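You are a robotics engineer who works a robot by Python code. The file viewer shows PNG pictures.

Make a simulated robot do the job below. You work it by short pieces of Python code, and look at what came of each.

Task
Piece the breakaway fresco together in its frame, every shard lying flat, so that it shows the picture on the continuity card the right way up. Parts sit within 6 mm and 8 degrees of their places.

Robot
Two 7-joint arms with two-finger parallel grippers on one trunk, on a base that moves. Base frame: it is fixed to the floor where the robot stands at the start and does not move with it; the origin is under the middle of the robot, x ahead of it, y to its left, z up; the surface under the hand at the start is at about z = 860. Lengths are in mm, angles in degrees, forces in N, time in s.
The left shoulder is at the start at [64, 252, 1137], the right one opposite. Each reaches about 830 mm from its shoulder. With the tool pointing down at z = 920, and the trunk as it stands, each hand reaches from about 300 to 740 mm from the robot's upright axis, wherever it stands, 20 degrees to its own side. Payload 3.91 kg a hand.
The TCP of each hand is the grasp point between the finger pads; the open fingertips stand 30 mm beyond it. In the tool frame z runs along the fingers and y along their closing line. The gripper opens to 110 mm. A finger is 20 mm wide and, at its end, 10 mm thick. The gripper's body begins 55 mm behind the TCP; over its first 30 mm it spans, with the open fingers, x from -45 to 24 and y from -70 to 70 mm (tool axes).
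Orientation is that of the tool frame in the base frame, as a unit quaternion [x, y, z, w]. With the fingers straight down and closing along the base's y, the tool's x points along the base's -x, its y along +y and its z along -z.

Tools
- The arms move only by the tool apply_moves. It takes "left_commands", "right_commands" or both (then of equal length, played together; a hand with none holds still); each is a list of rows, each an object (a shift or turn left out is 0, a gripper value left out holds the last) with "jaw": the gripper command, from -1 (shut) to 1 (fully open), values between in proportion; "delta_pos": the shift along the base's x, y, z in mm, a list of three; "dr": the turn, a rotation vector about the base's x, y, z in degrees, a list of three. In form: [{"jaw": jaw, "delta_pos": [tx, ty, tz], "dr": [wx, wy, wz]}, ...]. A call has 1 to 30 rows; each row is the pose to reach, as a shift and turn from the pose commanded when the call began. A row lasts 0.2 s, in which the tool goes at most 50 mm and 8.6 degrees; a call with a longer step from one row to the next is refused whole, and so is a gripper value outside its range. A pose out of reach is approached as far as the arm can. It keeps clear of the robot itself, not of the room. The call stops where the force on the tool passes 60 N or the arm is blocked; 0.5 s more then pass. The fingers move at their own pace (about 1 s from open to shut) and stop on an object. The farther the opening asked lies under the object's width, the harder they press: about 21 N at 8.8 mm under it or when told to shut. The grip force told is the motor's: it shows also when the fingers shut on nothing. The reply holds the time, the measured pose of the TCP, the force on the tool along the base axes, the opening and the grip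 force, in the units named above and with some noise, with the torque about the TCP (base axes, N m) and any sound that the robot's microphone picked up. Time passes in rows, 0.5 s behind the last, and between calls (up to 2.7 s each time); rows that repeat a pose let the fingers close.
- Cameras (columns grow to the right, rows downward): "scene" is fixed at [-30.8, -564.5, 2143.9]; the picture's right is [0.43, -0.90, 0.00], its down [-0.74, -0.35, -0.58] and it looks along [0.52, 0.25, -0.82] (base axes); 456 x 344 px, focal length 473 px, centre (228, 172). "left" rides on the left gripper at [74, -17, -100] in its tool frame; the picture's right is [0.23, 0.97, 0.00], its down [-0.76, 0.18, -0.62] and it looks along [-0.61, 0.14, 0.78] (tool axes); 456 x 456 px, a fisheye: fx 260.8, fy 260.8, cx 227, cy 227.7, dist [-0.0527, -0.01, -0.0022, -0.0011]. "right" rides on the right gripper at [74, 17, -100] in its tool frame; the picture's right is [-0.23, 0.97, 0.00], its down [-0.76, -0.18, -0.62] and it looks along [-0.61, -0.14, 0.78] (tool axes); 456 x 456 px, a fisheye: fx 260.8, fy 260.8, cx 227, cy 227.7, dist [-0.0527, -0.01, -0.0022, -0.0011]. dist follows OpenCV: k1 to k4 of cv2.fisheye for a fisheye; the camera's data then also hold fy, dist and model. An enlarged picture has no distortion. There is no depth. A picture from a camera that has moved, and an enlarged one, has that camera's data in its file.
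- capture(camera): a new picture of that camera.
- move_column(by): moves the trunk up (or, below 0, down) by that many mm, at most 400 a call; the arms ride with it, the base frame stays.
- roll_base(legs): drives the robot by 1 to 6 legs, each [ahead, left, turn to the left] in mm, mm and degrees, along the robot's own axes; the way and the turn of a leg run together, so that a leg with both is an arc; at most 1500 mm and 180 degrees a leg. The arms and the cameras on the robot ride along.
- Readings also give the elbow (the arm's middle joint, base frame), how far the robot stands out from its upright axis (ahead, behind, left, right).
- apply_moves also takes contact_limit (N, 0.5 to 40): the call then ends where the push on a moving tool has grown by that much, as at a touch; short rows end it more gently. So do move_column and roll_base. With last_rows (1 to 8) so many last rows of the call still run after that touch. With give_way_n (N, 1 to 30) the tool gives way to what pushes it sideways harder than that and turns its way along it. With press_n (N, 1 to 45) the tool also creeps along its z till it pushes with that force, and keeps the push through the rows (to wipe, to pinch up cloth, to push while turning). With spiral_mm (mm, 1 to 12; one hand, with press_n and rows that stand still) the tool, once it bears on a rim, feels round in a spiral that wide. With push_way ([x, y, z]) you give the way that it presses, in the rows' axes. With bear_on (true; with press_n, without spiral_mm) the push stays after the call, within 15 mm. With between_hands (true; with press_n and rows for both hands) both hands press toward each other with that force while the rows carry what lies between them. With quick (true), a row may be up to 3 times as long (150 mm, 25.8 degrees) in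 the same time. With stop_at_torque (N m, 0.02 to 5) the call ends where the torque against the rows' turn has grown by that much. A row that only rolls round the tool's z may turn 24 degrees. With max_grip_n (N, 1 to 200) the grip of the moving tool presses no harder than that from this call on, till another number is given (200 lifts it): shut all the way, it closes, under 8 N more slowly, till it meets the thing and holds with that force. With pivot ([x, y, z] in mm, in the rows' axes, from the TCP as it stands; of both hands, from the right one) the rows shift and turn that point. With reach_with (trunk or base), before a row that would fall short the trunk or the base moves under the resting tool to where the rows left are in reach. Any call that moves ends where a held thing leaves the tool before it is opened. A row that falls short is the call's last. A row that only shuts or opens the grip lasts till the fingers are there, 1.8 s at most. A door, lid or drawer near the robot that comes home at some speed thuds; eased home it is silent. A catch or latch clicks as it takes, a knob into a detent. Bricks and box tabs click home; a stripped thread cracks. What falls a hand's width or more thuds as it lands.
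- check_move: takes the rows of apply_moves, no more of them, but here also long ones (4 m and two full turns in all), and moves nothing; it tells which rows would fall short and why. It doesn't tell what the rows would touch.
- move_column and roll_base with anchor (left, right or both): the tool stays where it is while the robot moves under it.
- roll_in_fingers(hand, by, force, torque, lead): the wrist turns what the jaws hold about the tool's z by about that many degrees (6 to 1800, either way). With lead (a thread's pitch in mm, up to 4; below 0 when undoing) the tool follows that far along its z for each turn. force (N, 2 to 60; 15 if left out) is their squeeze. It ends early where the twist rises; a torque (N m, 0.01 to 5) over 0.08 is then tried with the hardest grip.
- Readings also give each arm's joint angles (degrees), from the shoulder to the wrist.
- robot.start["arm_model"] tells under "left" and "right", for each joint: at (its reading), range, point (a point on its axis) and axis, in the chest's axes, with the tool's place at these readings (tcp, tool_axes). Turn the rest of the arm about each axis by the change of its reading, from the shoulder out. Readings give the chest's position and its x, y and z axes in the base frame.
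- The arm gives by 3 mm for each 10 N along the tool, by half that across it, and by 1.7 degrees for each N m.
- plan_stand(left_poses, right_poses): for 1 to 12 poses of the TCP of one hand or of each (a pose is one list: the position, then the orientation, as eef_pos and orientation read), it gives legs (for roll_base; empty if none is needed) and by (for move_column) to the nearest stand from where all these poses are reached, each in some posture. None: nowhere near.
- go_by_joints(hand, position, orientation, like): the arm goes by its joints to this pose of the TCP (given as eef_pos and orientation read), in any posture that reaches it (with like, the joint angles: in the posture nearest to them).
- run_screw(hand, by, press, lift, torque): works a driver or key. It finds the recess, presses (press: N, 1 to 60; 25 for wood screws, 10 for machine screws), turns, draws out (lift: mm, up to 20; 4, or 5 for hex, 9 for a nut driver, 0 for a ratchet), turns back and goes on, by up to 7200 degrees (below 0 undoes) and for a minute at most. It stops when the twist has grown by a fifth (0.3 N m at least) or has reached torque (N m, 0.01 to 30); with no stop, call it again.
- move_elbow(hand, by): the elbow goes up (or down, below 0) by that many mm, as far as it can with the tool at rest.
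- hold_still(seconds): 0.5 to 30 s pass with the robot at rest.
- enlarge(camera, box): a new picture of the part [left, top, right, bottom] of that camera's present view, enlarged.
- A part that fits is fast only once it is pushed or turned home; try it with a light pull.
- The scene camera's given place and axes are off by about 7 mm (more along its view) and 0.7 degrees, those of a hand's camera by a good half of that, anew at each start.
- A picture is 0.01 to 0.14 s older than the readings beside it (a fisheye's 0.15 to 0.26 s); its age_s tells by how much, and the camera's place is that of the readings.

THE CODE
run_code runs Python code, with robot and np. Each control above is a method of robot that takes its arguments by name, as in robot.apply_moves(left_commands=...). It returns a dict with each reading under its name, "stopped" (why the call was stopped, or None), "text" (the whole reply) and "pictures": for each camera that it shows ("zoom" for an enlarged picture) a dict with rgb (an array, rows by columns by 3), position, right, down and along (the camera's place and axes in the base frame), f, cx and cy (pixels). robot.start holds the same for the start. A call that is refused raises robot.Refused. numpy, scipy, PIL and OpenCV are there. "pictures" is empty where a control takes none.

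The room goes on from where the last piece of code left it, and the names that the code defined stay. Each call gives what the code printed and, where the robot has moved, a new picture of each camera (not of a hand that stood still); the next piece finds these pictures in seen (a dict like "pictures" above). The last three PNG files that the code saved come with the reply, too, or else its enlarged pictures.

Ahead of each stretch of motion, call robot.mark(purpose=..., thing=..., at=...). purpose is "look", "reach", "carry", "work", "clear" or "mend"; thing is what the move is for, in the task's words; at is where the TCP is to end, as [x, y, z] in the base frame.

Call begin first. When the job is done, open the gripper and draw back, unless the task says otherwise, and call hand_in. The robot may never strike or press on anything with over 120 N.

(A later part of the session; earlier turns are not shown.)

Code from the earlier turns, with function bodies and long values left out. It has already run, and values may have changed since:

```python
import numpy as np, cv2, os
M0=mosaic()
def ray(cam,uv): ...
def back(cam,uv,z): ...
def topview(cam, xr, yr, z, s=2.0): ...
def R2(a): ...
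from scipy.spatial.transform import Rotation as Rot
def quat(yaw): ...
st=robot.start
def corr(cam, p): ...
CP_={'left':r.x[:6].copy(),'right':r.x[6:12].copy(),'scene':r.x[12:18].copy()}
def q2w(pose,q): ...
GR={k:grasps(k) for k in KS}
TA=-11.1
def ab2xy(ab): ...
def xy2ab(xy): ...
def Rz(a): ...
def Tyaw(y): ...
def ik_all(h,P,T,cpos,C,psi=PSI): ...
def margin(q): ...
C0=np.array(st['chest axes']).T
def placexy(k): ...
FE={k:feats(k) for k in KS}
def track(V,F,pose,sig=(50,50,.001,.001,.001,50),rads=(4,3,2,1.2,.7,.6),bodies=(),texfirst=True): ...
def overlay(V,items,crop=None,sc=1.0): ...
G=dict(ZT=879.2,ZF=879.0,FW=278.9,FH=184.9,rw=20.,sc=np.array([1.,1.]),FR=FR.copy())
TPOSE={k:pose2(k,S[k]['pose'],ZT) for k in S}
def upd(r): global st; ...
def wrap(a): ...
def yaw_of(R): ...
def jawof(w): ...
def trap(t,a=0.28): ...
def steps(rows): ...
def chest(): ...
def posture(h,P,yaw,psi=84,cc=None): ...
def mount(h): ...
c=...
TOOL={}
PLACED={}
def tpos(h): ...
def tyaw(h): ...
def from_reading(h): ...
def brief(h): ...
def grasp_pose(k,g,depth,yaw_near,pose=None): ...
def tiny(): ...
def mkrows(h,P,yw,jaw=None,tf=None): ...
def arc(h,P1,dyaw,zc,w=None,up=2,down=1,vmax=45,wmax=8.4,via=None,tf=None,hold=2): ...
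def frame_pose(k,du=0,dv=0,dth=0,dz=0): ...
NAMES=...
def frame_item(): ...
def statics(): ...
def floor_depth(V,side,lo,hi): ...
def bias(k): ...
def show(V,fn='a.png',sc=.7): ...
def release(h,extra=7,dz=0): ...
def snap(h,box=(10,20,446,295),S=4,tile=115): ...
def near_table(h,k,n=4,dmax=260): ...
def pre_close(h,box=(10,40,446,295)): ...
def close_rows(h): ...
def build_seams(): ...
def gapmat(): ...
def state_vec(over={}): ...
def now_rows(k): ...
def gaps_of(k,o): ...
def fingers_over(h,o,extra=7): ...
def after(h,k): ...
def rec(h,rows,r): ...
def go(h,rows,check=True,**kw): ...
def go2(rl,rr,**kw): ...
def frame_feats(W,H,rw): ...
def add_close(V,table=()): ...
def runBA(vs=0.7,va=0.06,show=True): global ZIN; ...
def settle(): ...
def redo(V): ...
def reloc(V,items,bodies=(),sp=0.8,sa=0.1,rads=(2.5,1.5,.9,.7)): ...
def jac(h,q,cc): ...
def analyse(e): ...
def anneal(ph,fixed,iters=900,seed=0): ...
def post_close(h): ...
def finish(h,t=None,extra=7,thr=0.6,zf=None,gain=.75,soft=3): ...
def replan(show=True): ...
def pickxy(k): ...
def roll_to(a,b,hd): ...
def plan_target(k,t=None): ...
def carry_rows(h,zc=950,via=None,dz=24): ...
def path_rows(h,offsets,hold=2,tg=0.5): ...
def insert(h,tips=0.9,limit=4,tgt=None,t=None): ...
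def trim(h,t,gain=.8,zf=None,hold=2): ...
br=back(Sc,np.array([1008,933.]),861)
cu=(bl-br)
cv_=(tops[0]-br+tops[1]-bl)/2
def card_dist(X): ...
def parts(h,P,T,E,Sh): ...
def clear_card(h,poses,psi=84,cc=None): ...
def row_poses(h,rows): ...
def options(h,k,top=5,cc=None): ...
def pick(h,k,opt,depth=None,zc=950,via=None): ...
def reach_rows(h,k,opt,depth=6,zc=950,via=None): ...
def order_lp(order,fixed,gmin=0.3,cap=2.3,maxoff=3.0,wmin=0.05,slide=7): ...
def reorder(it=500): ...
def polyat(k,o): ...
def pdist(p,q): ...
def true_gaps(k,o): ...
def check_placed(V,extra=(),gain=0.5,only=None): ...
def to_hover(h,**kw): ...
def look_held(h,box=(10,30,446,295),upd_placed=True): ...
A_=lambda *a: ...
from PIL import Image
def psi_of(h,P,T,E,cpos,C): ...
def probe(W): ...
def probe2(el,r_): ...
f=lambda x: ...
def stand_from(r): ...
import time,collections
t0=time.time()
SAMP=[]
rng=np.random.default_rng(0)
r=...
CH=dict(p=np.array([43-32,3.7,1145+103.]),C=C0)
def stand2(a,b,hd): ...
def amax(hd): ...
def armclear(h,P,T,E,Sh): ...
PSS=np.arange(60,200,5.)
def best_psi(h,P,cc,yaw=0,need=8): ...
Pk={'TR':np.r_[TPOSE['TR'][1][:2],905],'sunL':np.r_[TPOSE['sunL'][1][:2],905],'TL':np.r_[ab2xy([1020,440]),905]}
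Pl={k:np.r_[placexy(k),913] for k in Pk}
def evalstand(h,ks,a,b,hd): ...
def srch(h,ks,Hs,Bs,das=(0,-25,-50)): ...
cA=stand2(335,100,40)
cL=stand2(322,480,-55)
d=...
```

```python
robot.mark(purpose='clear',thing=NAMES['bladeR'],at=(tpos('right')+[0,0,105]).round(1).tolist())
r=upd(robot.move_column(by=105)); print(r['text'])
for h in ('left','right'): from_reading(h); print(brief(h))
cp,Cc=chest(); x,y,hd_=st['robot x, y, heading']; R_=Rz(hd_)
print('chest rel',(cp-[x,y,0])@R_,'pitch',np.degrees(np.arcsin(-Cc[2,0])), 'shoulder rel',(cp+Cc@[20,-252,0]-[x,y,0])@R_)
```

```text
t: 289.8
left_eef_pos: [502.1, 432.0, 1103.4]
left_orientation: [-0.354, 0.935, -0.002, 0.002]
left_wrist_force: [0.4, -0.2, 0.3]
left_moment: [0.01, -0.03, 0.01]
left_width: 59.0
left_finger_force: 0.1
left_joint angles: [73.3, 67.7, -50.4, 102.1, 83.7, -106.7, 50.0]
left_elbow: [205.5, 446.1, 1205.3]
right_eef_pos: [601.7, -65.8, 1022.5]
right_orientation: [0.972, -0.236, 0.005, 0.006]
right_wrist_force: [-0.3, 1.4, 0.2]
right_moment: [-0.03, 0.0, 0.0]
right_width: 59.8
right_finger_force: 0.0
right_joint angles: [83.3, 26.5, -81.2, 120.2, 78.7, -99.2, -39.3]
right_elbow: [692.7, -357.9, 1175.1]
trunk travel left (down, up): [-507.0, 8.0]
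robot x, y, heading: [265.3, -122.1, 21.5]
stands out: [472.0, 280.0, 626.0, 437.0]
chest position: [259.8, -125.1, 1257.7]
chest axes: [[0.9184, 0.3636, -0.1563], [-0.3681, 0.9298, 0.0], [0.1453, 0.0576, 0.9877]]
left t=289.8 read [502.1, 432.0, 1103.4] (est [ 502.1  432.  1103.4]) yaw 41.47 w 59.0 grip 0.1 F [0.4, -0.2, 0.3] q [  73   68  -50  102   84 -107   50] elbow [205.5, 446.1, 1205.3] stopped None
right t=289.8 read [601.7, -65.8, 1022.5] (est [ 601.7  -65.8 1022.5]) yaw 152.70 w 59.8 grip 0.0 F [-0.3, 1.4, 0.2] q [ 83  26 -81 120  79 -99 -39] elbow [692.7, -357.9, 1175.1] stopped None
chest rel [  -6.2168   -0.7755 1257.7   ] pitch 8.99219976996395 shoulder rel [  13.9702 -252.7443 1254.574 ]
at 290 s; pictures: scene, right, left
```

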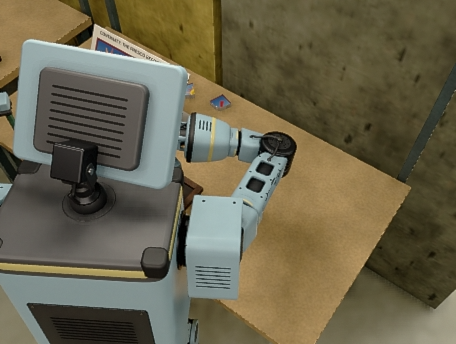

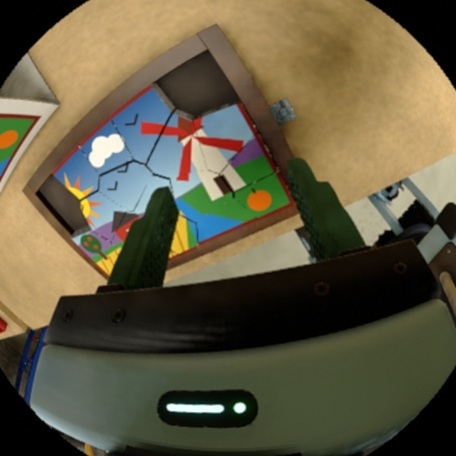

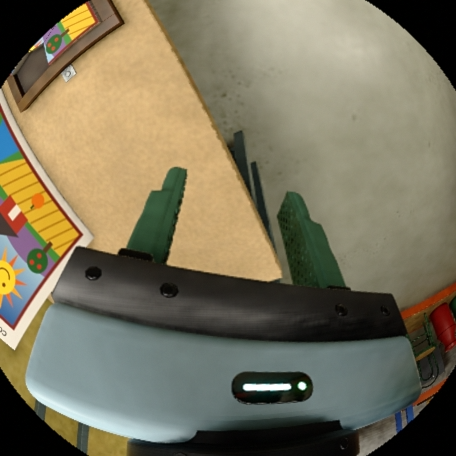

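```python
CH=dict(p=np.array([-6.2,0.,1257.]),C=Rot.from_euler('y',9.0,degrees=True).as_matrix())
print(stand2(284,-69,32.6),chest())
for sa in [(335,100,40),(345,110,41),(335,130,45),(322,100,52)]:
    cc=stand2(*sa); q,m,cl=best_psi('right',Pk['TR'],cc); i=list(PSS).index(85)
    print(sa,[(int(PSS[j]),round(cl[j])) for j in (3,5,7,9)],q[i].round())
print('TR right'); srch('right',['TR'],range(20,66,7),range(-150,120,15))
print('sunL right'); srch('right',['sunL'],range(20,66,7),range(0,300,15))
print('left both'); srch('left',['sunL','TL'],range(-62,-19,7),range(240,560,15))
print('left TL'); srch('left',['TL'],range(-62,-19,7),range(240,560,15))
r=robot.enlarge(camera='right',box=[330,130,456,290])
```

```text
(array([ 259.6345, -124.6577, 1257.    ]), array([[ 0.919 , -0.3665,  0.1455],
       [ 0.362 ,  0.9304,  0.0573],
       [-0.1564,  0.    ,  0.9877]])) (array([ 259.8, -125.1, 1257.7]), array([[ 0.9184, -0.3681,  0.1453],
       [ 0.3636,  0.9298,  0.0576],
       [-0.1563,  0.    ,  0.9877]]))
(335, 100, 40) [(75, 51), (85, 52), (95, 52), (105, 52)] [ 80.  32. -80.  42.  80. -78.  38.]
(345, 110, 41) [(75, 58), (85, 59), (95, 59), (105, 59)] [ 79.  38. -79.  52.  79. -79.  43.]
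(335, 130, 45) [(75, 59), (85, 60), (95, 61), (105, 61)] [ 74.  48. -75.  59.  78. -79.  44.]
(322, 100, 52) [(75, 61), (85, 63), (95, 63), (105, 63)] [ 71.  54. -70.  60.  77. -79.  45.]
TR right
(35, 309, -60, 62, {'TR': (53, 90, 53, 26, 28, [569, -529]), 'TR_pl': (35, 85, 181, 7, 137, [269, -254])})
(34, 322, -30, 55, {'TR': (53, 90, 53, 26, 28, [598, -463]), 'TR_pl': (34, 85, 181, 7, 137, [267, -227])})
(33, 334, 0, 48, {'TR': (50, 90, 50, 24, 26, [619, -398]), 'TR_pl': (33, 85, 181, 7, 137, [261, -204])})
(30, 349, 30, 41, {'TR': (46, 90, 46, 23, 25, [632, -334]), 'TR_pl': (30, 85, 181, 6, 138, [254, -184])})
sunL right
(23, 309, 150, 62, {'sunL': (23, 130, 23, 9, 62, [495, -545]), 'sunL_pl': (34, 85, 56, 7, 137, [264, -211])})
(22, 334, 210, 48, {'sunL': (22, 135, 22, 6, 61, [551, -432]), 'sunL_pl': (30, 85, 65, 6, 138, [246, -164])})
(22, 322, 180, 55, {'sunL': (22, 130, 22, 10, 62, [526, -489]), 'sunL_pl': (32, 85, 59, 6, 138, [256, -185])})
(22, 309, 135, 62, {'sunL': (22, 135, 22, 5, 59, [508, -538]), 'sunL_pl': (46, 85, 59, 9, 135, [277, -204])})
left both
(25, 309, 480, -62, {'sunL': (26, 130, 26, 7, 66, [477, 555]), 'sunL_pl': (70, 110, 77, 19, 125, [328, 177]), 'TL': (25, 120, 25, 7, 80, [375, 609]), 'TL_pl': (70, 110, 73, 23, 121, [355, 209])})
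(24, 309, 495, -62, {'sunL': (24, 130, 24, 9, 63, [490, 548]), 'sunL_pl': (70, 110, 79, 22, 122, [342, 170]), 'TL': (25, 120, 25, 11, 79, [389, 602]), 'TL_pl': (70, 110, 74, 25, 118, [368, 202])})
(24, 322, 450, -55, {'sunL': (25, 130, 25, 9, 65, [509, 500]), 'sunL_pl': (70, 110, 77, 19, 125, [316, 143]), 'TL': (24, 120, 24, 13, 80, [415, 566]), 'TL_pl': (70, 110, 73, 23, 121, [346, 172])})
(24, 322, 465, -55, {'sunL': (24, 130, 24, 10, 63, [521, 492]), 'sunL_pl': (70, 110, 79, 22, 122, [328, 135]), 'TL': (27, 125, 27, 6, 79, [427, 558]), 'TL_pl': (70, 110, 74, 25, 118, [358, 164])})
left TL
(28, 309, 525, -62, {'TL': (28, 125, 28, 6, 76, [415, 588]), 'TL_pl': (70, 110, 76, 26, 112, [395, 188])})
(28, 309, 540, -62, {'TL': (28, 125, 28, 8, 74, [428, 581]), 'TL_pl': (70, 110, 78, 27, 109, [408, 181])})
(28, 322, 540, -55, {'TL': (28, 130, 28, 7, 69, [489, 515]), 'TL_pl': (70, 110, 81, 29, 103, [420, 121])})
(27, 309, 555, -62, {'TL': (27, 125, 27, 10, 72, [441, 574]), 'TL_pl': (70, 110, 79, 28, 105, [421, 174])})
at 290 s; pictures: 1511_zoom.png
```

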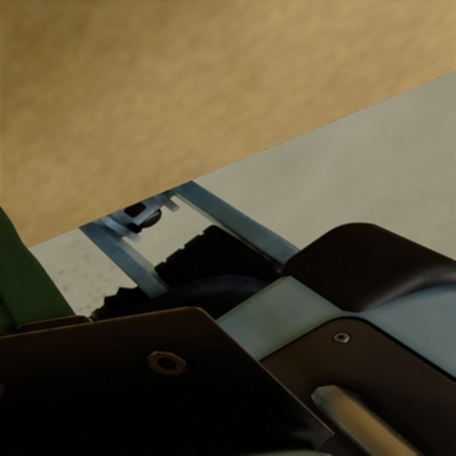

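```python
robot.mark(purpose='reach',thing=NAMES['TR'],at=Pk['TR'].round(1).tolist())
r=roll_to(330,115,46)
print(r['stands out'],r['chest position'])
op=options('right','TR',4)
```

```text
leg [152.4, 113.2, 13.4]
None [347.2, 47.4, 35.0] ab [332. 113.] 46.1 {}
left t=291.9 read [448.9, 642.4, 1104.3] (est [ 448.9  642.4 1104.3]) yaw 54.92 w 59.0 grip 0.1 F [0.1, 0.0, 0.0] q [  74   67  -50  102   84 -107   50] elbow [157.6, 585.9, 1206.7] stopped None
right t=291.9 read [660.3, 180.6, 1023.3] (est [ 660.3  180.6 1023.3]) yaw 166.22 w 60.8 grip 0.0 F [0.6, 0.2, -0.9] q [ 83  27 -81 120  79 -99 -39] elbow [816.3, -80.1, 1171.8] stopped None
[474.0, 280.0, 625.0, 437.0] [340.0, 43.6, 1255.8]
0 c8.6 dir 0 w57 al3 mg4.0 off0.4 ['bird1', 'mill'] yaw 61 d -72 q7 -39->-17->119
1 c12.6 dir 35 w66 al0 mg4.2 off5.6 ['bird1', 'mill'] yaw 95 d -72 q7 -39->-53->81
2 c13.4 dir 35 w66 al0 mg3.7 off5.6 ['bird1', 'bladeR', 'mill'] yaw 95 d -72 q7 -39->-53->81
3 c14.6 dir 3 w58 al3 mg4.0 off5.7 ['bird1', 'mill'] yaw 64 d -72 q7 -39->-20->114
at 292 s; pictures: scene, right, left
```

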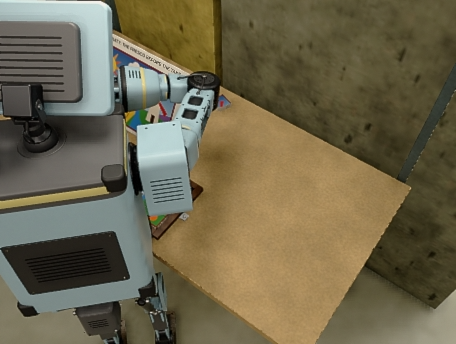

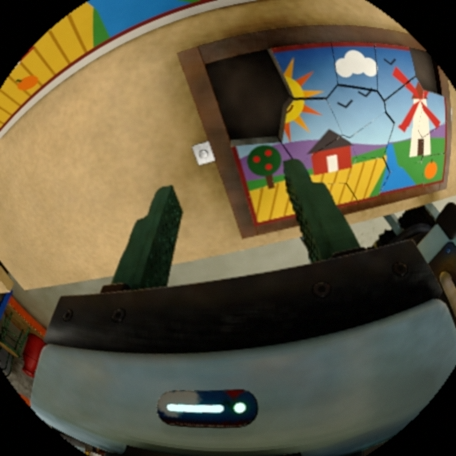

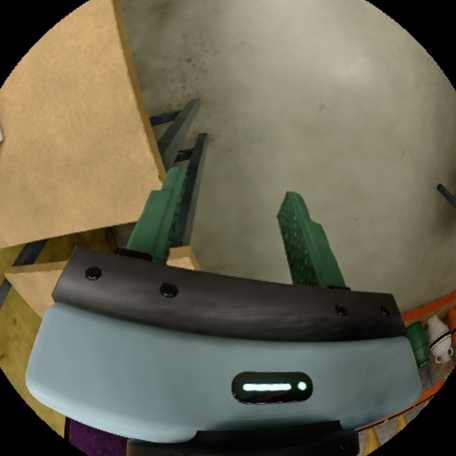

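```python
settle(); V=snap('right',(150,20,450,250))
x=reloc(V,[(*frame_item()[:2],.6,'F')]+[(FE[j],p,.5,j) for j,p in PLACED.items()],statics(),sp=2.0,sa=.2)
check_placed(V)
def fish_px(h,P,T,X):
    m=mount(h); c=P+T@m['position']; d=(X-c)@T; v=np.c_[d@m['right'],d@m['down'],d@m['along']]
    th=np.arctan2(np.hypot(v[:,0],v[:,1]),v[:,2]); td=th*(1-.0527*th**2-.01*th**4-.0022*th**6-.0011*th**8); ph=np.arctan2(v[:,1],v[:,0])
    return np.c_[227+260.8*td*np.cos(ph),227.7+260.8*td*np.sin(ph)]
X=np.array([np.r_[ab2xy(p),880] for p in [(1020,325),(1020,440),(970,480),(1070,480),(1020,600)]])
for ab_,z,yaw in [((1040,189),1000,61),((1040,189),1060,61),((1030,150),1060,90),((1020,120),1060,110),((1040,189),1000,90),((1040,189),1100,61)]:
    print(ab_,z,yaw,fish_px('right',np.r_[ab2xy(ab_),z],Tyaw(yaw),X).round().astype(int).tolist())
tiny()
```

```text
reloc [-0.85 -1.7   0.41 -0.03 -0.11 -0.11] sd [0.14 0.13 0.11 0.03 0.03 0.01] ['F:538/0.13', 'BR:414/0.12', 'edgeR:301/0.16', 'base:442/0.08', 'sunT:481/0.07', 'cloud:339/0.05', 'tree:473/0.05', 'BL:433/0.03', 'pump:17/0.17', 'river:271/0.12', 'field:616/0.10', 'house:292/0.05', 'roof:552/0.07', 'hill:285/0.11', 'birds:334/0.06', 'bird1:399/0.11', 'mill:481/0.29', 'bladeR:425/0.13'] | tool [ 659.7   178.98 1023.57] vs est [-0.6  -1.62  0.27] [ 0.06 -0.08 -0.09]
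placed, changed: edgeR [-0.73 -0.09  0.2 ] d[ 0.02 -0.06  0.2 ]; hill [-1.73 -1.03  0.73] d[ 0.01 -0.04  0.21]; birds [-0.64 -1.21  0.08] d[0.05 0.04 0.17]; mill [ 0.4  -0.82 -0.03] d[-0.36  0.26  0.11]
(1040, 189) 1000 61 [[304, 232], [329, 285], [363, 285], [306, 309], [346, 326]]
(1040, 189) 1060 61 [[294, 203], [319, 256], [351, 258], [299, 281], [339, 302]]
(1030, 150) 1060 90 [[239, 243], [239, 291], [266, 303], [212, 304], [239, 333]]
(1020, 120) 1060 110 [[185, 253], [173, 295], [195, 312], [146, 300], [163, 332]]
(1040, 189) 1000 90 [[249, 252], [247, 307], [277, 318], [215, 321], [245, 349]]
(1040, 189) 1100 61 [[288, 188], [313, 239], [344, 243], [295, 264], [334, 287]]
at 292 s; pictures: scene, n.png
```

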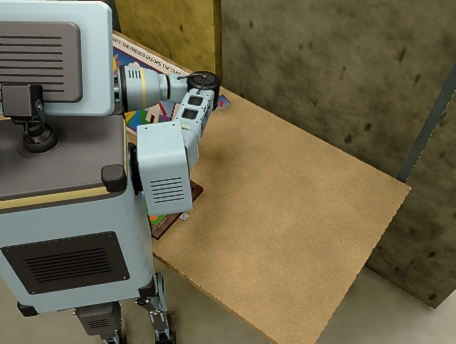

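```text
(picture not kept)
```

```python
for ab_,z,yaw in [((1020,150),1030,166),((1020,150),1030,150),((1020,150),1030,135),((1030,170),1050,140),((1030,170),1050,125),((1040,189),1060,130),((1040,189),1060,150)]:
    P=np.r_[ab2xy(ab_),z]; q=posture('right',P,yaw)
    print(ab_,z,yaw,fish_px('right',P,Tyaw(yaw),X).round().astype(int).tolist(),None if q is None else q.round().tolist(),clear_card('right',[(P,Tyaw(yaw))]))
```

```text
(1020, 150) 1030 166 [[88, 179], [36, 205], [40, 236], [9, 187], [-3, 228]] [86.0, 60.0, -76.0, 77.0, 83.0, -91.0, -115.0] {'fing': 112, 'body': 76, 'cam': 174, 'wrist': 84, 'fore': 104, 'upper': 251}
(1020, 150) 1030 150 [[109, 209], [67, 243], [78, 271], [37, 232], [35, 273]] [86.0, 60.0, -76.0, 77.0, 83.0, -91.0, -99.0] {'fing': 126, 'body': 80, 'cam': 174, 'wrist': 84, 'fore': 104, 'upper': 251}
(1020, 150) 1030 135 [[136, 231], [104, 271], [120, 296], [72, 267], [79, 306]] [86.0, 60.0, -76.0, 77.0, 83.0, -91.0, -84.0] {'fing': 113, 'body': 77, 'cam': 170, 'wrist': 84, 'fore': 104, 'upper': 251}
(1030, 170) 1050 140 [[145, 211], [105, 252], [118, 279], [72, 246], [73, 288]] [91.0, 56.0, -79.0, 71.0, 84.0, -93.0, -91.0] {'fing': 108, 'body': 75, 'cam': 181, 'wrist': 100, 'fore': 112, 'upper': 232}
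(1030, 170) 1050 125 [[171, 226], [143, 272], [161, 295], [110, 273], [120, 312]] [91.0, 56.0, -79.0, 71.0, 84.0, -93.0, -76.0] {'fing': 94, 'body': 61, 'cam': 172, 'wrist': 100, 'fore': 112, 'upper': 232}
(1040, 189) 1060 130 [[176, 212], [141, 259], [157, 284], [107, 258], [112, 300]] [94.0, 52.0, -81.0, 65.0, 85.0, -93.0, -83.0] {'fing': 97, 'body': 67, 'cam': 179, 'wrist': 113, 'fore': 114, 'upper': 211}
(1040, 189) 1060 150 [[146, 193], [96, 229], [104, 259], [62, 219], [54, 263]] [94.0, 52.0, -81.0, 65.0, 85.0, -93.0, -103.0] {'fing': 116, 'body': 85, 'cam': 192, 'wrist': 113, 'fore': 114, 'upper': 211}
at 292 s; pictures: none, as the robot has not moved
```

```python
h='right'; P1=np.r_[ab2xy([1030,160]),1040]; g=op[0][1]
for via in [(760,-60),(790,-90),(800,-40)]:
    rows=arc(h,P1,155-tyaw(h),1032,w=g['w']+14,up=0,down=0,via=ab2xy(via),hold=1)
    print(via,len(rows),np.round(steps(rows),1),clear_card(h,row_poses(h,rows)))
rows=arc(h,P1,155-tyaw(h),1032,w=g['w']+14,up=0,down=0,via=ab2xy((790,-90)),hold=1)
c=clear_card(h,row_poses(h,rows)); assert min(c.values())>45
robot.mark(purpose='reach',thing=NAMES['TR'],at=Pk['TR'].round(1).tolist())
r=go(h,rows); settle()
r=robot.capture(camera='right'); Image.fromarray(r['pictures']['right']['rgb']).resize((912,912),Image.LANCZOS).save('r0.png')
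print(psi_of(h,*TOOL[h],np.array(st['right_elbow']),*chest()))
```

```text
(760, -60) 20 [43.   0.8] {'fing': 32, 'body': 16, 'cam': 89, 'wrist': 62, 'fore': 96, 'upper': 93}
(790, -90) 20 [46.5  0.8] {'fing': 41, 'body': 29, 'cam': 88, 'wrist': 70, 'fore': 96, 'upper': 93}
(800, -40) 19 [45.3  0.9] {'fing': 17, 'body': 13, 'cam': 73, 'wrist': 61, 'fore': 96, 'upper': 93}
Traceback (most recent call last):
  File "code132", line 6, in <module>
    c=clear_card(h,row_poses(h,rows)); assert min(c.values())>45
                                              ^^^^^^^^^^^^^^^^^^
AssertionError
at 292 s; pictures: none, as the robot has not moved
```

```python
def bez(pts,n,prof=trap):
    pts=np.array(pts,float); u=np.linspace(0,1,400); m=len(pts)-1
    from math import comb
    B=sum(comb(m,i)*((1-u)**(m-i)*u**i)[:,None]*pts[i] for i in range(m+1))
    L=np.r_[0,np.cumsum(np.linalg.norm(np.diff(B,axis=0),axis=1))]; s=prof(np.arange(1,n+1)/n)
    return np.array([np.interp(s*L[-1],L,B[:,i]) for i in range(3)]).T,s
W3=lambda a,b,z:np.r_[ab2xy([a,b]),z]
for c1,c2 in [((720,20),(960,-40)),((700,30),(1000,-60)),((720,0),(980,-70))]:
    P,s=bez([tpos(h),W3(*c1,1030),W3(*c2,1036),P1],22); P=np.vstack([P,P[-1:]]); s=np.r_[s,1]
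    rows=mkrows(h,P,(155-tyaw(h))*s,[jawof(g['w']+14)]*len(P))
    c=clear_card(h,row_poses(h,rows)); print(c1,c2,np.round(steps(rows),1),c,max(posture(h,p,160)[3] for p in P))
    if min(c.values())>50 and steps(rows)[0]<50: break
else: raise RuntimeError('card')
robot.mark(purpose='reach',thing=NAMES['TR'],at=Pk['TR'].round(1).tolist())
r=go(h,rows); settle()
r=robot.capture(camera='right'); Image.fromarray(r['pictures']['right']['rgb']).resize((912,912),Image.LANCZOS).save('r0.png')
print(psi_of(h,*TOOL[h],np.array(st['right_elbow']),*chest()))
```

```text
(720, 20) (960, -40) [37.8  0.7] {'fing': 45, 'body': 57, 'cam': 89, 'wrist': 94, 'fore': 94, 'upper': 91} 141.11366489060973
(700, 30) (1000, -60) [38.7  0.7] {'fing': 45, 'body': 64, 'cam': 91, 'wrist': 96, 'fore': 94, 'upper': 91} 141.43621968700796
(720, 0) (980, -70) [39.7  0.7] {'fing': 54, 'body': 74, 'cam': 95, 'wrist': 96, 'fore': 95, 'upper': 91} 142.3946641105571
right t=297.2 read [1041.3, -39.9, 1040.2] (est [1041.5  -41.3 1040. ]) yaw 155.29 w 71.6 grip 0.1 F [-0.4, 0.2, 0.1] q [  86   57  -72   72   81  -94 -106] elbow [819.7, -252.5, 1216.0] stopped None
(np.float64(81.23256156849243), np.float64(552.3161276453197))
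at 298 s; pictures: scene, right, r0.png
```

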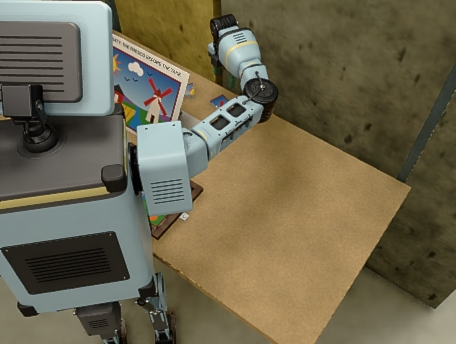

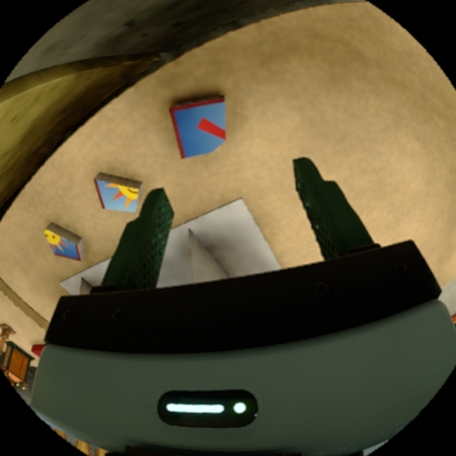

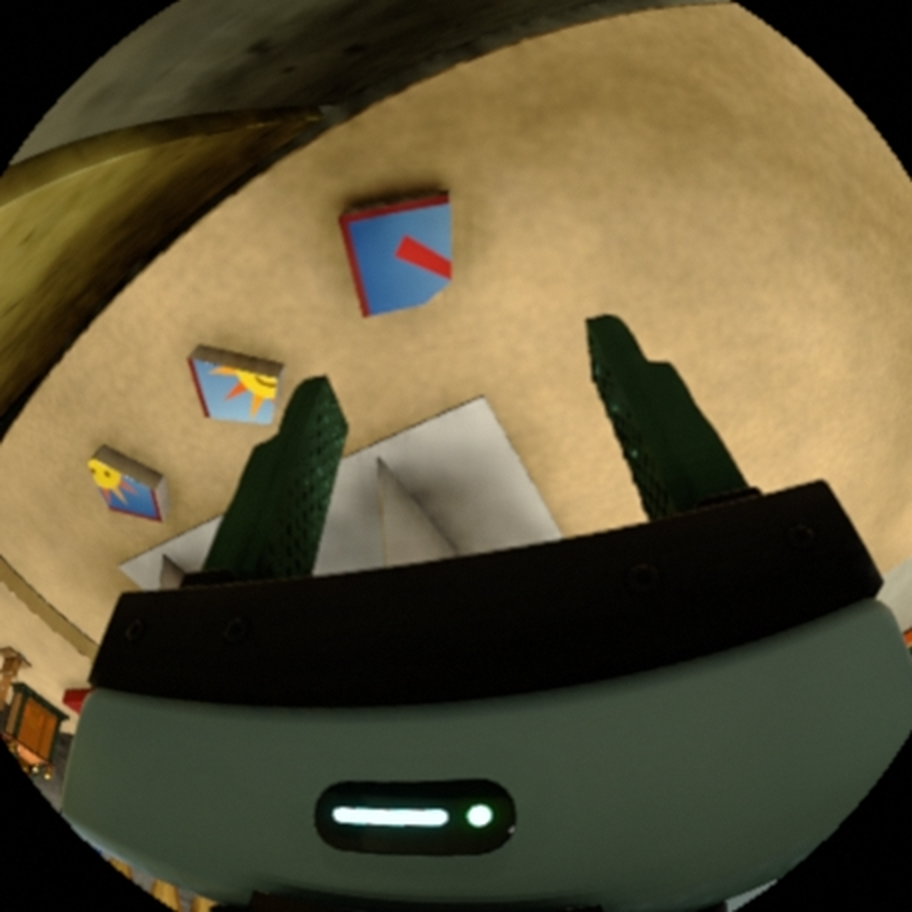

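```python
V=snap('right',(20,70,300,300)); VB=V
tv=topview(V,(960,1200),(-80,340),880,s=2.5); Image.fromarray(tv).save('tv.png')
tiny()
Image.fromarray(tv).save('tv.png')
```

```text
at 298 s; pictures: n.png, tv.png
```

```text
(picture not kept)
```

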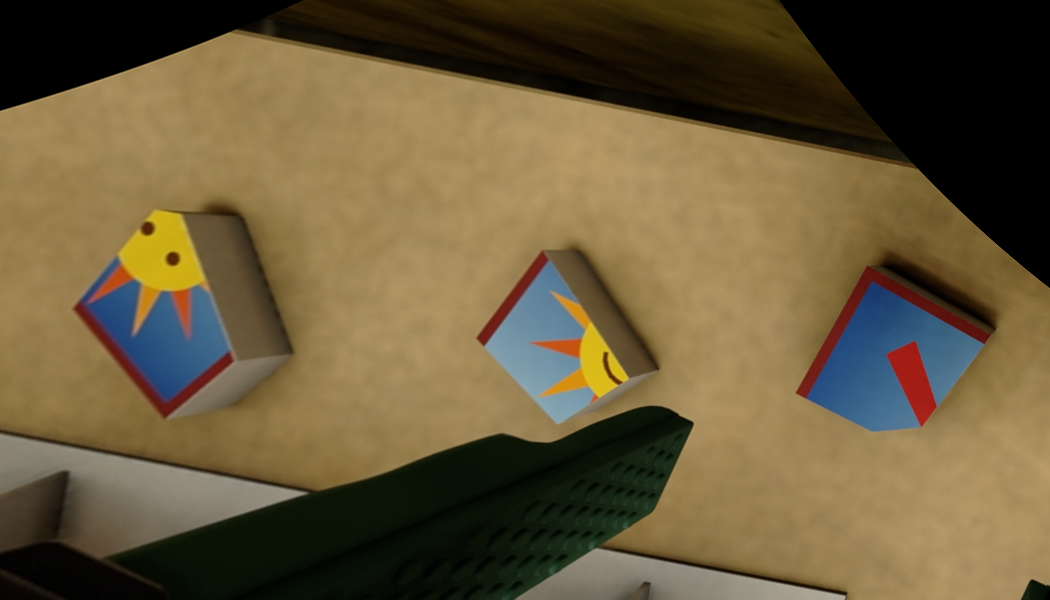

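```python
def rigid(k,pairs):
    Q=np.array([p[0] for p in pairs],float)-FE[k]['c']; Wd=np.array([[1200-p[1][1]/2.5,340-p[1][0]/2.5] for p in pairs])
    qc,wc=Q.mean(0),Wd.mean(0); a=Q-qc; b=Wd-wc; th=np.degrees(np.arctan2((a[:,0]*b[:,1]-a[:,1]*b[:,0]).sum(),(a*b).sum()))
    t=wc-R2(th)@qc; print(k,'res',(Q@R2(th).T+t-Wd).round(1).tolist()); return Rz(th),np.r_[t,G['ZT']]
pTL=rigid('TL',[((-139,91.5),(165,418)),((-81.1,91.5),(74,307)),((-139,55),(235,360)),((-79.8,34.6),(182,213)),((-72.3,41.1),(157,209))])
pS=rigid('sunL',[((-139,53.7),(545,251)),((-139,9.6),(477,340)),((-92.3,1.6),(558,423)),((-80.5,33.5),(629,378))])
out={}
for k,p in (('TR',TPOSE['TR']),('sunL',pS),('TL',pTL)):
    r=track(V,FE[k],p,sig=(8,8,.05,.02,.02,10),rads=(4,3,2,1.2,.7,.6,.6)); out[k]=r['pose']; ty=FE[k]['ty'][r['idx']]
    print(k,r['x'].round(2),'n',r['n'],'mad %.3f inl %.2f'%(r['mad'],r['inl']),'ab',xy2ab(r['pose'][1][:2]).round(1),'yaw',round(yaw_of(r['pose'][0]),2),{int(t):float(np.median(r['res'][ty==t]).round(2)) for t in np.unique(ty)})
Image.fromarray(overlay(V,[(FE[k]['poly'],p,(0,255,0)) for k,p in out.items()],sc=1)).save('a.png')
for nm,uv in [('foot corner',(846,594)),('foot edge',(0,432)),('strut tip',(67,472))]:
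    Pw=np.array([1200-uv[1]/2.5,340-uv[0]/2.5,880]); d=Pw-V['position']; Pq=V['position']+d*(863-V['position'][2])/d[2]; print(nm,xy2ab(Pq[:2]).round(0))
print(xy2ab(br[:2]),br,cu,cv_)
```

```text
TL res [[-0.0, -0.1], [0.4, 0.2], [-0.1, -0.3], [-0.2, 0.2], [-0.1, -0.0]]
sunL res [[0.3, 0.6], [0.7, -0.1], [-0.6, -0.1], [-0.3, -0.4]]
TR [ 0.24 -0.79  0.02  0.    0.   -0.01] n 447 mad 0.065 inl 0.94 ab [1040.8  188.1] yaw -29.25 {0: 0.0, 1: 0.04, 2: 0.04, 3: 0.13, 4: 0.23, 5: 0.51}
sunL [ 0.28  0.61  0.01  0.   -0.    0.26] n 371 mad 0.075 inl 0.93 ab [1019.5  322.1] yaw -126.76 {0: 0.02, 2: 0.18, 3: 0.18, 4: 0.18}
TL [-0.32  0.71  0.    0.   -0.    0.51] n 565 mad 0.135 inl 0.73 ab [1000.7  478.4] yaw 39.82 {0: 0.01, 1: -0.21, 3: -0.53, 4: 0.25, 5: -0.12}
foot corner [934. 191.]
foot edge [932. 558.]
strut tip [921. 527.]
[743.4551 191.5167] [766.4182  44.8025 861.    ] [ 79.1592 414.5566   0.    ] [146.83   -28.0371 260.6126]
at 298 s; pictures: a.png
```

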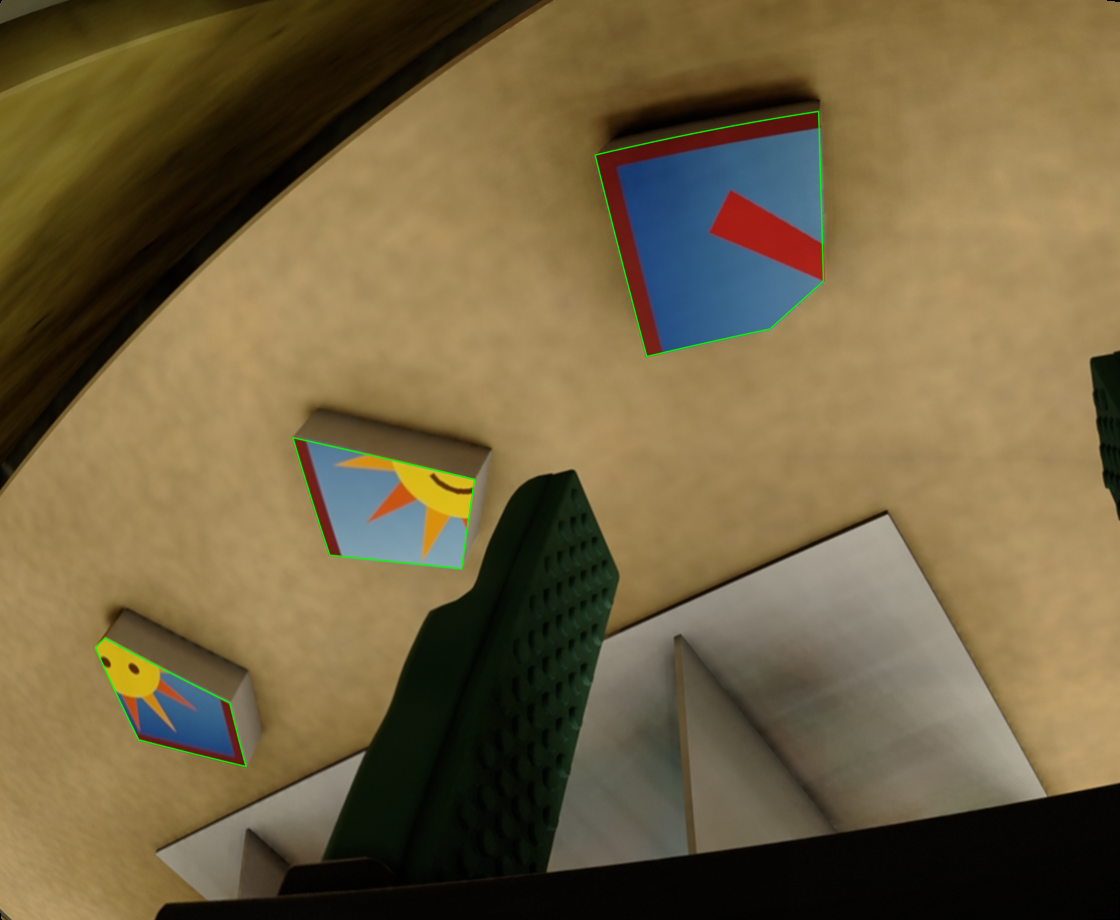

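```python
x=reloc(V,[(FE['TR'],TPOSE['TR'],.5,'TR')],[],sp=0.8,sa=.05)
for k in ('sunL','TL'):
    r=track(V,FE[k],out[k],sig=(8,8,.05,.02,.02,10),rads=(2,1.2,.7,.6,.6)); TPOSE[k]=r['pose']; Pk[k]=np.r_[r['pose'][1][:2],905]; print(k,xy2ab(Pk[k][:2]),yaw_of(r['pose'][0]))
def pickonly(h,k,Hs,Bs,top=5):
    o=[]
    for hd in Hs:
        for b in Bs:
            cc=stand2(amax(hd),b,hd); r=best_psi(h,Pk[k],cc)
            if r is None: continue
            q,m,cl=r; sc=np.minimum(cl,m*8); i=np.argmax(sc); S=xy2ab((cc[0]+cc[1]@[20,252*(1 if h=='left' else -1),0])[:2])
            o.append((round(sc[i]),round(amax(hd)),b,hd,'psi',int(PSS[i]),'cl',round(cl[i]),q[i].round().astype(int).tolist(),'S',S.round().tolist()))
    o.sort(key=lambda a:-a[0])
    for x in o[:top]: print(x)
print('TL left'); pickonly('left','TL',range(-62,-19,7),range(300,800,15))
print('TL left, b<=560'); pickonly('left','TL',range(-62,-19,7),range(300,561,15),3)
print('TL right'); pickonly('right','TL',range(20,66,7),range(200,600,15),3)
print('sunL right'); pickonly('right','sunL',range(20,66,7),range(0,500,15))
print('sunL left'); pickonly('left','sunL',range(-62,-19,7),range(100,600,15),3)
q,m,cl=best_psi('right',Pk['sunL'],chest()); print('sunL from here',[(int(p),round(c),round(mm)) for p,c,mm in zip(PSS,cl,m)][::2],q[0].round())
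```

```text
reloc [-0.24  0.85 -0.42  0.01  0.   -0.  ] sd [0.23 0.26 0.5  0.05 0.05 0.05] ['TR:459/0.05'] | tool [1041.29  -40.43 1039.59] vs est [-0.24  0.87 -0.41] [-0.03  0.15  0.15]
sunL [1019.2384  322.6132] -126.81239349271677
TL [1000.4001  478.7945] 39.8114799483869
TL left
(30, 309, 315, -62, 'psi', 190, 'cl', 30, [142, 54, 133, 91, -157, -25, -14], 'S', [538.0, 421.0])
(30, 309, 330, -62, 'psi', 190, 'cl', 30, [140, 52, 135, 91, -157, -25, -12], 'S', [538.0, 436.0])
(30, 309, 345, -62, 'psi', 190, 'cl', 30, [139, 51, 137, 92, -157, -25, -10], 'S', [538.0, 451.0])
(30, 309, 360, -62, 'psi', 190, 'cl', 30, [138, 49, 138, 92, -157, -25, -9], 'S', [538.0, 466.0])
(29, 309, 300, -62, 'psi', 190, 'cl', 29, [143, 55, 131, 90, -158, -25, -15], 'S', [538.0, 406.0])
TL left, b<=560
(30, 309, 315, -62, 'psi', 190, 'cl', 30, [142, 54, 133, 91, -157, -25, -14], 'S', [538.0, 421.0])
(30, 309, 330, -62, 'psi', 190, 'cl', 30, [140, 52, 135, 91, -157, -25, -12], 'S', [538.0, 436.0])
(30, 309, 345, -62, 'psi', 190, 'cl', 30, [139, 51, 137, 92, -157, -25, -10], 'S', [538.0, 451.0])
TL right
(30, 309, 590, 62, 'psi', 190, 'cl', 30, [137, 48, 139, 92, -157, -25, -30], 'S', [538.0, 484.0])
(29, 309, 560, 62, 'psi', 190, 'cl', 29, [135, 45, 143, 92, -157, -25, -26], 'S', [538.0, 454.0])
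(29, 309, 575, 62, 'psi', 190, 'cl', 29, [136, 47, 141, 92, -157, -25, -28], 'S', [538.0, 469.0])
sunL right
(39, 309, 450, 62, 'psi', 195, 'cl', 39, [133, 49, 138, 87, -150, -29, -36], 'S', [538.0, 344.0])
(39, 309, 465, 62, 'psi', 195, 'cl', 39, [134, 50, 136, 86, -150, -29, -37], 'S', [538.0, 359.0])
(39, 309, 480, 62, 'psi', 195, 'cl', 39, [135, 52, 135, 86, -150, -30, -39], 'S', [538.0, 374.0])
(39, 309, 495, 62, 'psi', 195, 'cl', 39, [137, 53, 133, 85, -150, -30, -40], 'S', [538.0, 389.0])
(38, 322, 495, 55, 'psi', 195, 'cl', 38, [130, 45, 142, 86, -150, -30, -37], 'S', [536.0, 362.0])
sunL left
(39, 309, 115, -62, 'psi', 195, 'cl', 39, [140, 57, 129, 84, -151, -31, -21], 'S', [538.0, 221.0])
(39, 309, 130, -62, 'psi', 195, 'cl', 39, [138, 55, 131, 85, -151, -30, -20], 'S', [538.0, 236.0])
(39, 309, 145, -62, 'psi', 195, 'cl', 39, [137, 54, 133, 85, -151, -30, -19], 'S', [538.0, 251.0])
Traceback (most recent call last):
  File "code136", line 19, in <module>
    q,m,cl=best_psi('right',Pk['sunL'],chest()); print('sunL from here',[(int(p),round(c),round(mm)) for p,c,mm in zip(PSS,cl,m)][::2],q[0].round())
    ^^^^^^
TypeError: cannot unpack non-iterable NoneType object
at 298 s; pictures: none, as the robot has not moved
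```

```python
def tilt_pose(k,g,yaw_near,th,low=6.5,pose=None):
    A,y=grasp_pose(k,g,0,yaw_near,pose); T=Tyaw(y); ea=np.r_[R2(TA)@[1,0],0]
    sg=-np.sign(T[:,0]@ea)            # lean so that the wrist goes to +a
    Tt=T@Rot.from_euler('y',sg*th,degrees=True).as_matrix()
    tip=np.r_[A[:2],G['ZT']-(low-10*np.sin(np.radians(th)))]
    return tip-30*Tt[:,2],Tt,y
def place_pose(k,P,T,o=(0,0,0,0)):
    R0,t0=TPOSE[k]; R1,t1=frame_pose(k,*o); Rr=R1@R0.T; return t1+Rr@(P-t0),Rr@T
def scan(h,P,T,cc):
    r=ik_all(h,P,T,*cc,PSS)
    if r is None: return None
    q=r[0][0]; Sh=cc[0]+cc[1]@[20,252*(1 if h=='left' else -1),0]
    return q,margin(q)[:,:6].min(1),np.array([armclear(h,P,T,E,Sh) for E in r[1]])
for k in ('sunL','TL'):
    for gi,g in enumerate(GR[k][:3]):
        P,T,y=tilt_pose(k,g,0,12); print(k,gi,'tip',xy2ab((P+30*T[:,2])[:2]).round(0),'wrist',xy2ab((P-190*T[:,2])[:2]).round(0),'yaw',round(y))
for th in (0,12,18):
  for gS,gT in ((0,0),(1,0),(0,1)):
    o=[]
    for hd in (-62,-55,-48):
        for b in range(380,600,15):
            cc=stand2(amax(hd),b,hd); d={}
            for k,gi in (('sunL',gS),('TL',gT)):
                P,T,y=tilt_pose(k,GR[k][gi],0,th); r=scan('left',P,T,cc)
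                if r is None: d[k]=(-99,); continue
                q,m,cl=r; sc=np.where(m>=10,cl,-99)[PSS<160]; i=np.argmax(sc); d[k]=(round(sc[i]),int(PSS[i]),round(q[i,3]))
            o.append((min(v[0] for v in d.values()),round(amax(hd)),b,hd,d))
    o.sort(key=lambda a:-a[0]); print(th,gS,gT,o[0],o[1][:4])
```

```text
sunL 0 tip [1027.  315.] wrist [1068.  295.] yaw -37
sunL 1 tip [1020.  318.] wrist [1062.  298.] yaw -37
sunL 2 tip [1032.  340.] wrist [1065.  372.] yaw 34
TL 0 tip [1007.  471.] wrist [1047.  449.] yaw -40
TL 1 tip [1008.  489.] wrist [1047.  513.] yaw 21
TL 2 tip [992. 482.] wrist [1028.  454.] yaw -50
0 0 0 (17, 322, 485, -55, {'sunL': (19, 130, 53), 'TL': (17, 120, 83)}) (15, 309, 530, -62)
0 1 0 (17, 322, 485, -55, {'sunL': (19, 130, 57), 'TL': (17, 120, 83)}) (16, 322, 500, -55)
0 0 1 (15, 309, 530, -62, {'sunL': (16, 130, 49), 'TL': (15, 115, 83)}) (15, 322, 500, -55)
12 0 0 (30, 309, 455, -62, {'sunL': (30, 130, 45), 'TL': (31, 120, 75)}) (30, 322, 425, -55)
12 1 0 (31, 309, 455, -62, {'sunL': (33, 130, 48), 'TL': (31, 120, 75)}) (30, 309, 470, -62)
12 0 1 (27, 322, 440, -55, {'sunL': (27, 135, 40), 'TL': (27, 120, 76)}) (24, 334, 395, -48)
18 0 0 (34, 309, 395, -62, {'sunL': (34, 135, 45), 'TL': (34, 120, 70)}) (33, 309, 380, -62)
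18 1 0 (34, 309, 395, -62, {'sunL': (35, 130, 49), 'TL': (34, 120, 70)}) (33, 309, 380, -62)
18 0 1 (26, 322, 380, -55, {'sunL': (28, 135, 41), 'TL': (26, 120, 71)}) (22, 309, 425, -62)
at 298 s; pictures: none, as the robot has not moved
```

```python
r1=robot.enlarge(camera='scene',box=[40,230,200,344]); 
r2=robot.enlarge(camera='left',box=[110,60,270,270]); VL=r2['pictures']['zoom']
r3=robot.capture(camera='left')
print(VL['position'],xy2ab(VL['position'][:2]),VL['rgb'].shape)
```

```text
[ 419.6  572.9 1205.5] [301.4546 642.9648] (456, 456, 3)
at 298 s; pictures: 1539_zoom.png, 1540_zoom.png
```

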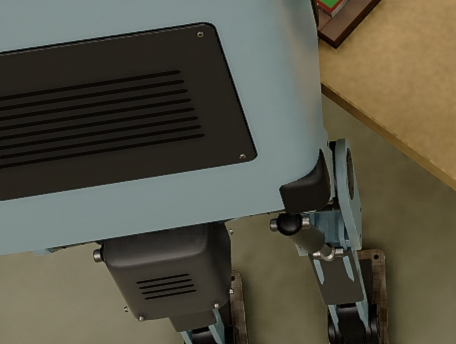

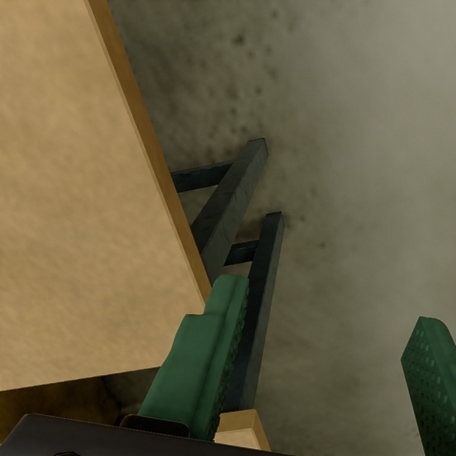

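```python
for uv,z in [((258,140),0),((275,213),0),((255,410),860),((205,310),860)]:
    print(uv,xy2ab(back(VL,np.array([uv],float),z)[0][:2]).round(0))
VS=r1['pictures']['zoom']; x,y,hd_=st['robot x, y, heading']
for nm,uv,z in [('right toe outer',(384,251),20),('left toe inner',(242,272),20),('hip front',(345,140),780),('hip front',(345,140),700),('chest corner',(330,200),950)]:
    p=back(VS,np.array([uv],float),z)[0]; print(nm,z,((p[:2]-[x,y])@R2(hd_)).round(0),xy2ab(p[:2]).round(0))
tiny()
```

```text
(258, 140) [482. 818.]
(275, 213) [484. 998.]
(255, 410) [427. 944.]
(205, 310) [437. 816.]
right toe outer 20 [  94. -163.] [515.  68.]
left toe inner 20 [97. 62.] [354. 227.]
hip front 780 [ -48. -177.] [426. -44.]
hip front 700 [ -12. -171.] [446. -13.]
chest corner 950 [-181. -172.] [ 330. -136.]
at 298 s; pictures: n.png
```

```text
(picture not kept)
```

```python
def pq(P,T): return list(np.round(P,1))+list(Rot.from_matrix(T).as_quat().round(5))
ps=[]
for k,gi,yn in (('sunL',1,-37),('TL',0,-40)):
    P,T,y=tilt_pose(k,GR[k][gi],yn,12); ps+=[pq(P,T),pq(*place_pose(k,P,T))]
r=robot.plan_stand(left_poses=ps); print(r['text'], stand_from(r) if r['legs'] is not None else None)
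t0=time.time(); S2=[]
for i in range(40):
    a_=rng.uniform(1070,1150); b_=rng.uniform(250,650)
    r=robot.plan_stand(left_poses=[list(np.r_[ab2xy([a_,b_]),950].round(1))+list(quat(-40))])
    if r.get('legs') is not None: S2.append((round(a_),round(b_))+stand_from(r))
    if time.time()-t0>70: break
d=collections.defaultdict(list)
for s_ in S2:
    if s_[2][0]<600: d[(s_[3],s_[4])].append(s_[2])
for k in sorted(d): print(k,sorted(set(map(tuple,d[k])))[::-1][:5])
print(sorted(S2)[-12:])
```

```text
legs: [[150.0, 150.0, 0.0], [0.0, 0.0, -90.0]]
by: 0.0 ([328.0, 326.0], -43.9, 0.0)
(-43.9, 0.0) [(332.0, 114.0)]
[(1138, 308, [1658.0, 86.0], 46.1, 0.0), (1139, 274, [1658.0, 86.0], 46.1, 0.0), (1139, 349, [1658.0, 86.0], 46.1, 0.0), (1140, 439, [1658.0, 86.0], 46.1, 0.0), (1140, 575, [1656.0, 192.0], 46.1, 0.0), (1141, 454, [1658.0, 86.0], 46.1, 0.0), (1143, 556, [1658.0, 86.0], 46.1, 0.0), (1144, 549, [1656.0, 192.0], 46.1, 0.0), (1146, 301, [1658.0, 86.0], 46.1, 0.0), (1147, 279, [1656.0, 192.0], 46.1, 0.0), (1148, 486, [1658.0, 86.0], 46.1, 0.0), (1149, 479, [1658.0, 86.0], 46.1, 0.0)]
at 298 s; pictures: scene
```

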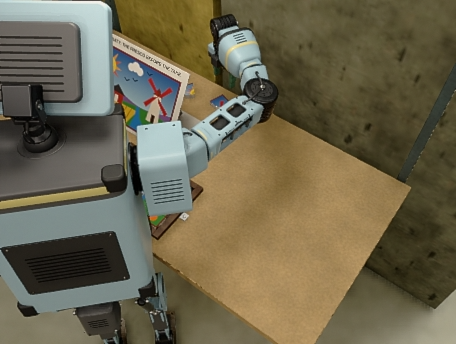

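```python
rs=robot.enlarge(camera='scene',box=[150,0,270,120]); ZS=rs['pictures']['zoom']
rr=robot.enlarge(camera='right',box=[10,20,210,200]); ZR=rr['pictures']['zoom']
```

```text
at 298 s; pictures: 1584_zoom.png, 1585_zoom.png
```

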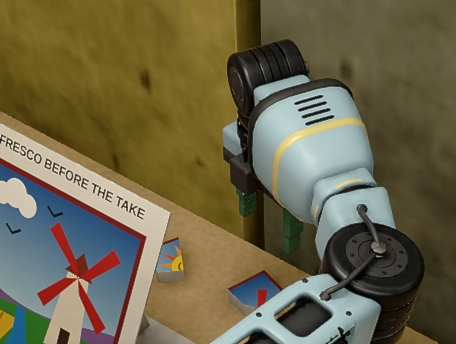

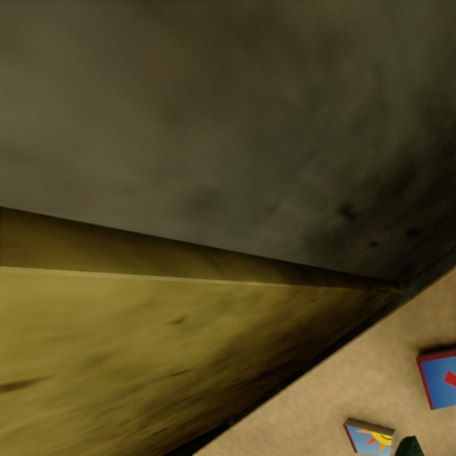

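```python
def vline(c1,uv1,c2,uv2):
    d1=ray(c1,np.array([uv1],float))[0][:2]; d2=ray(c2,np.array([uv2],float))[0][:2]
    s=np.linalg.solve(np.c_[d1,-d2],c2['position'][:2]-c1['position'][:2]); return xy2ab(c1['position'][:2]+s[0]*d1).round(0)
Zs=corr(ZS,CP_['scene']); Zr=corr(ZR,CP_['right'])
print('front edge',vline(Zs,(234,10),Zr,(0,266)),vline(Zs,(238,230),Zr,(150,276)))
print('back edge',vline(Zs,(260,10),Zr,(0,207)))
print('foot corner at floor',xy2ab(back(Zr,np.array([[402,290.]]),0)[0][:2]),'foot line',xy2ab(back(Zr,np.array([[165,455.]]),0)[0][:2]))
for yn in (-37,143):
  for k,gi in (('sunL',1),('TL',0)):
    P,T,y=tilt_pose(k,GR[k][gi],yn,12); cc=stand2(307,450,-61); q,m,cl=scan('left',P,T,cc); Pp,Tp=place_pose(k,P,T); q2,m2,cl2=scan('left',Pp,Tp,cc)
    pa=parts('left',P,T,P,P); print(k,round(y),'max a',{n:round(max(xy2ab(np.array(p)[:2])[0] for p in pa[n][0])+pa[n][1]) for n in ('fing','body','cam','wrist')},clear_card('left',[(P,T)],125,cc))
    for ps_ in (110,120,130,135):
        i=list(PSS).index(ps_); print('   ',ps_,round(cl[i]),q[i].round().astype(int).tolist(),'place',q2[i].round().astype(int).tolist())
```

```text
front edge [1232.  367.] [1239.  379.]
back edge [1239.  331.]
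foot corner at floor [1232.0579  361.1697] foot line [1278.1569 2182.7879]
sunL -37 max a {'fing': 1080, 'body': 1120, 'cam': 1027, 'wrist': 1140} {'fing': 162, 'body': 131, 'cam': 74, 'wrist': 90, 'fore': 8, 'upper': 41}
    110 11 [87, 55, -104, 47, 107, -79, 24] place [102, 49, -125, 125, 81, -54, 136]
    120 22 [93, 54, -118, 47, 117, -75, 22] place [111, 43, -137, 125, 84, -45, 137]
    130 31 [98, 52, -132, 47, 126, -71, 20] place [118, 37, -146, 125, 88, -35, 138]
    135 32 [100, 50, -138, 47, 131, -70, 19] place [121, 33, -150, 125, 89, -31, 138]
TL -40 max a {'fing': 1069, 'body': 1108, 'cam': 1014, 'wrist': 1125} {'fing': 148, 'body': 117, 'cam': 63, 'wrist': 76, 'fore': 23, 'upper': 76}
    110 21 [78, 81, -96, 73, 100, -75, 22] place [101, 38, -124, 126, 67, -74, -15]
    120 30 [108, 78, -133, 73, 108, -69, 20] place [109, 33, -134, 126, 70, -66, -11]
    130 38 [122, 74, -155, 73, 117, -64, 18] place [116, 26, -143, 126, 72, -57, -8]
    135 41 [126, 71, -162, 73, 121, -61, 16] place [119, 23, -146, 126, 73, -53, -6]
sunL 143 max a {'fing': 1080, 'body': 1103, 'cam': 1159, 'wrist': 1140} {'fing': 162, 'body': 114, 'cam': 200, 'wrist': 90, 'fore': 8, 'upper': 41}
    110 11 [87, 55, -104, 47, 107, -79, -156] place [102, 49, -125, 125, 81, -54, -44]
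    120 22 [93, 54, -118, 47, 117, -75, -158] place [111, 43, -137, 125, 84, -45, -43]
    130 31 [98, 52, -132, 47, 126, -71, -160] place [118, 37, -146, 125, 88, -35, -42]
    135 32 [100, 50, -138, 47, 131, -70, -161] place [121, 33, -150, 125, 89, -31, -42]
TL 140 max a {'fing': 1069, 'body': 1091, 'cam': 1143, 'wrist': 1125} {'fing': 148, 'body': 100, 'cam': 185, 'wrist': 76, 'fore': 23, 'upper': 76}
    110 21 [78, 81, -96, 73, 100, -75, -158] place [101, 38, -124, 126, 67, -74, 165]
    120 30 [108, 78, -133, 73, 108, -69, -160] place [109, 33, -134, 126, 70, -66, 169]
    130 38 [122, 74, -155, 73, 117, -64, -162] place [116, 26, -143, 126, 72, -57, 172]
    135 41 [126, 71, -162, 73, 121, -61, -164] place [119, 23, -146, 126, 73, -53, 174]
at 298 s; pictures: none, as the robot has not moved
```

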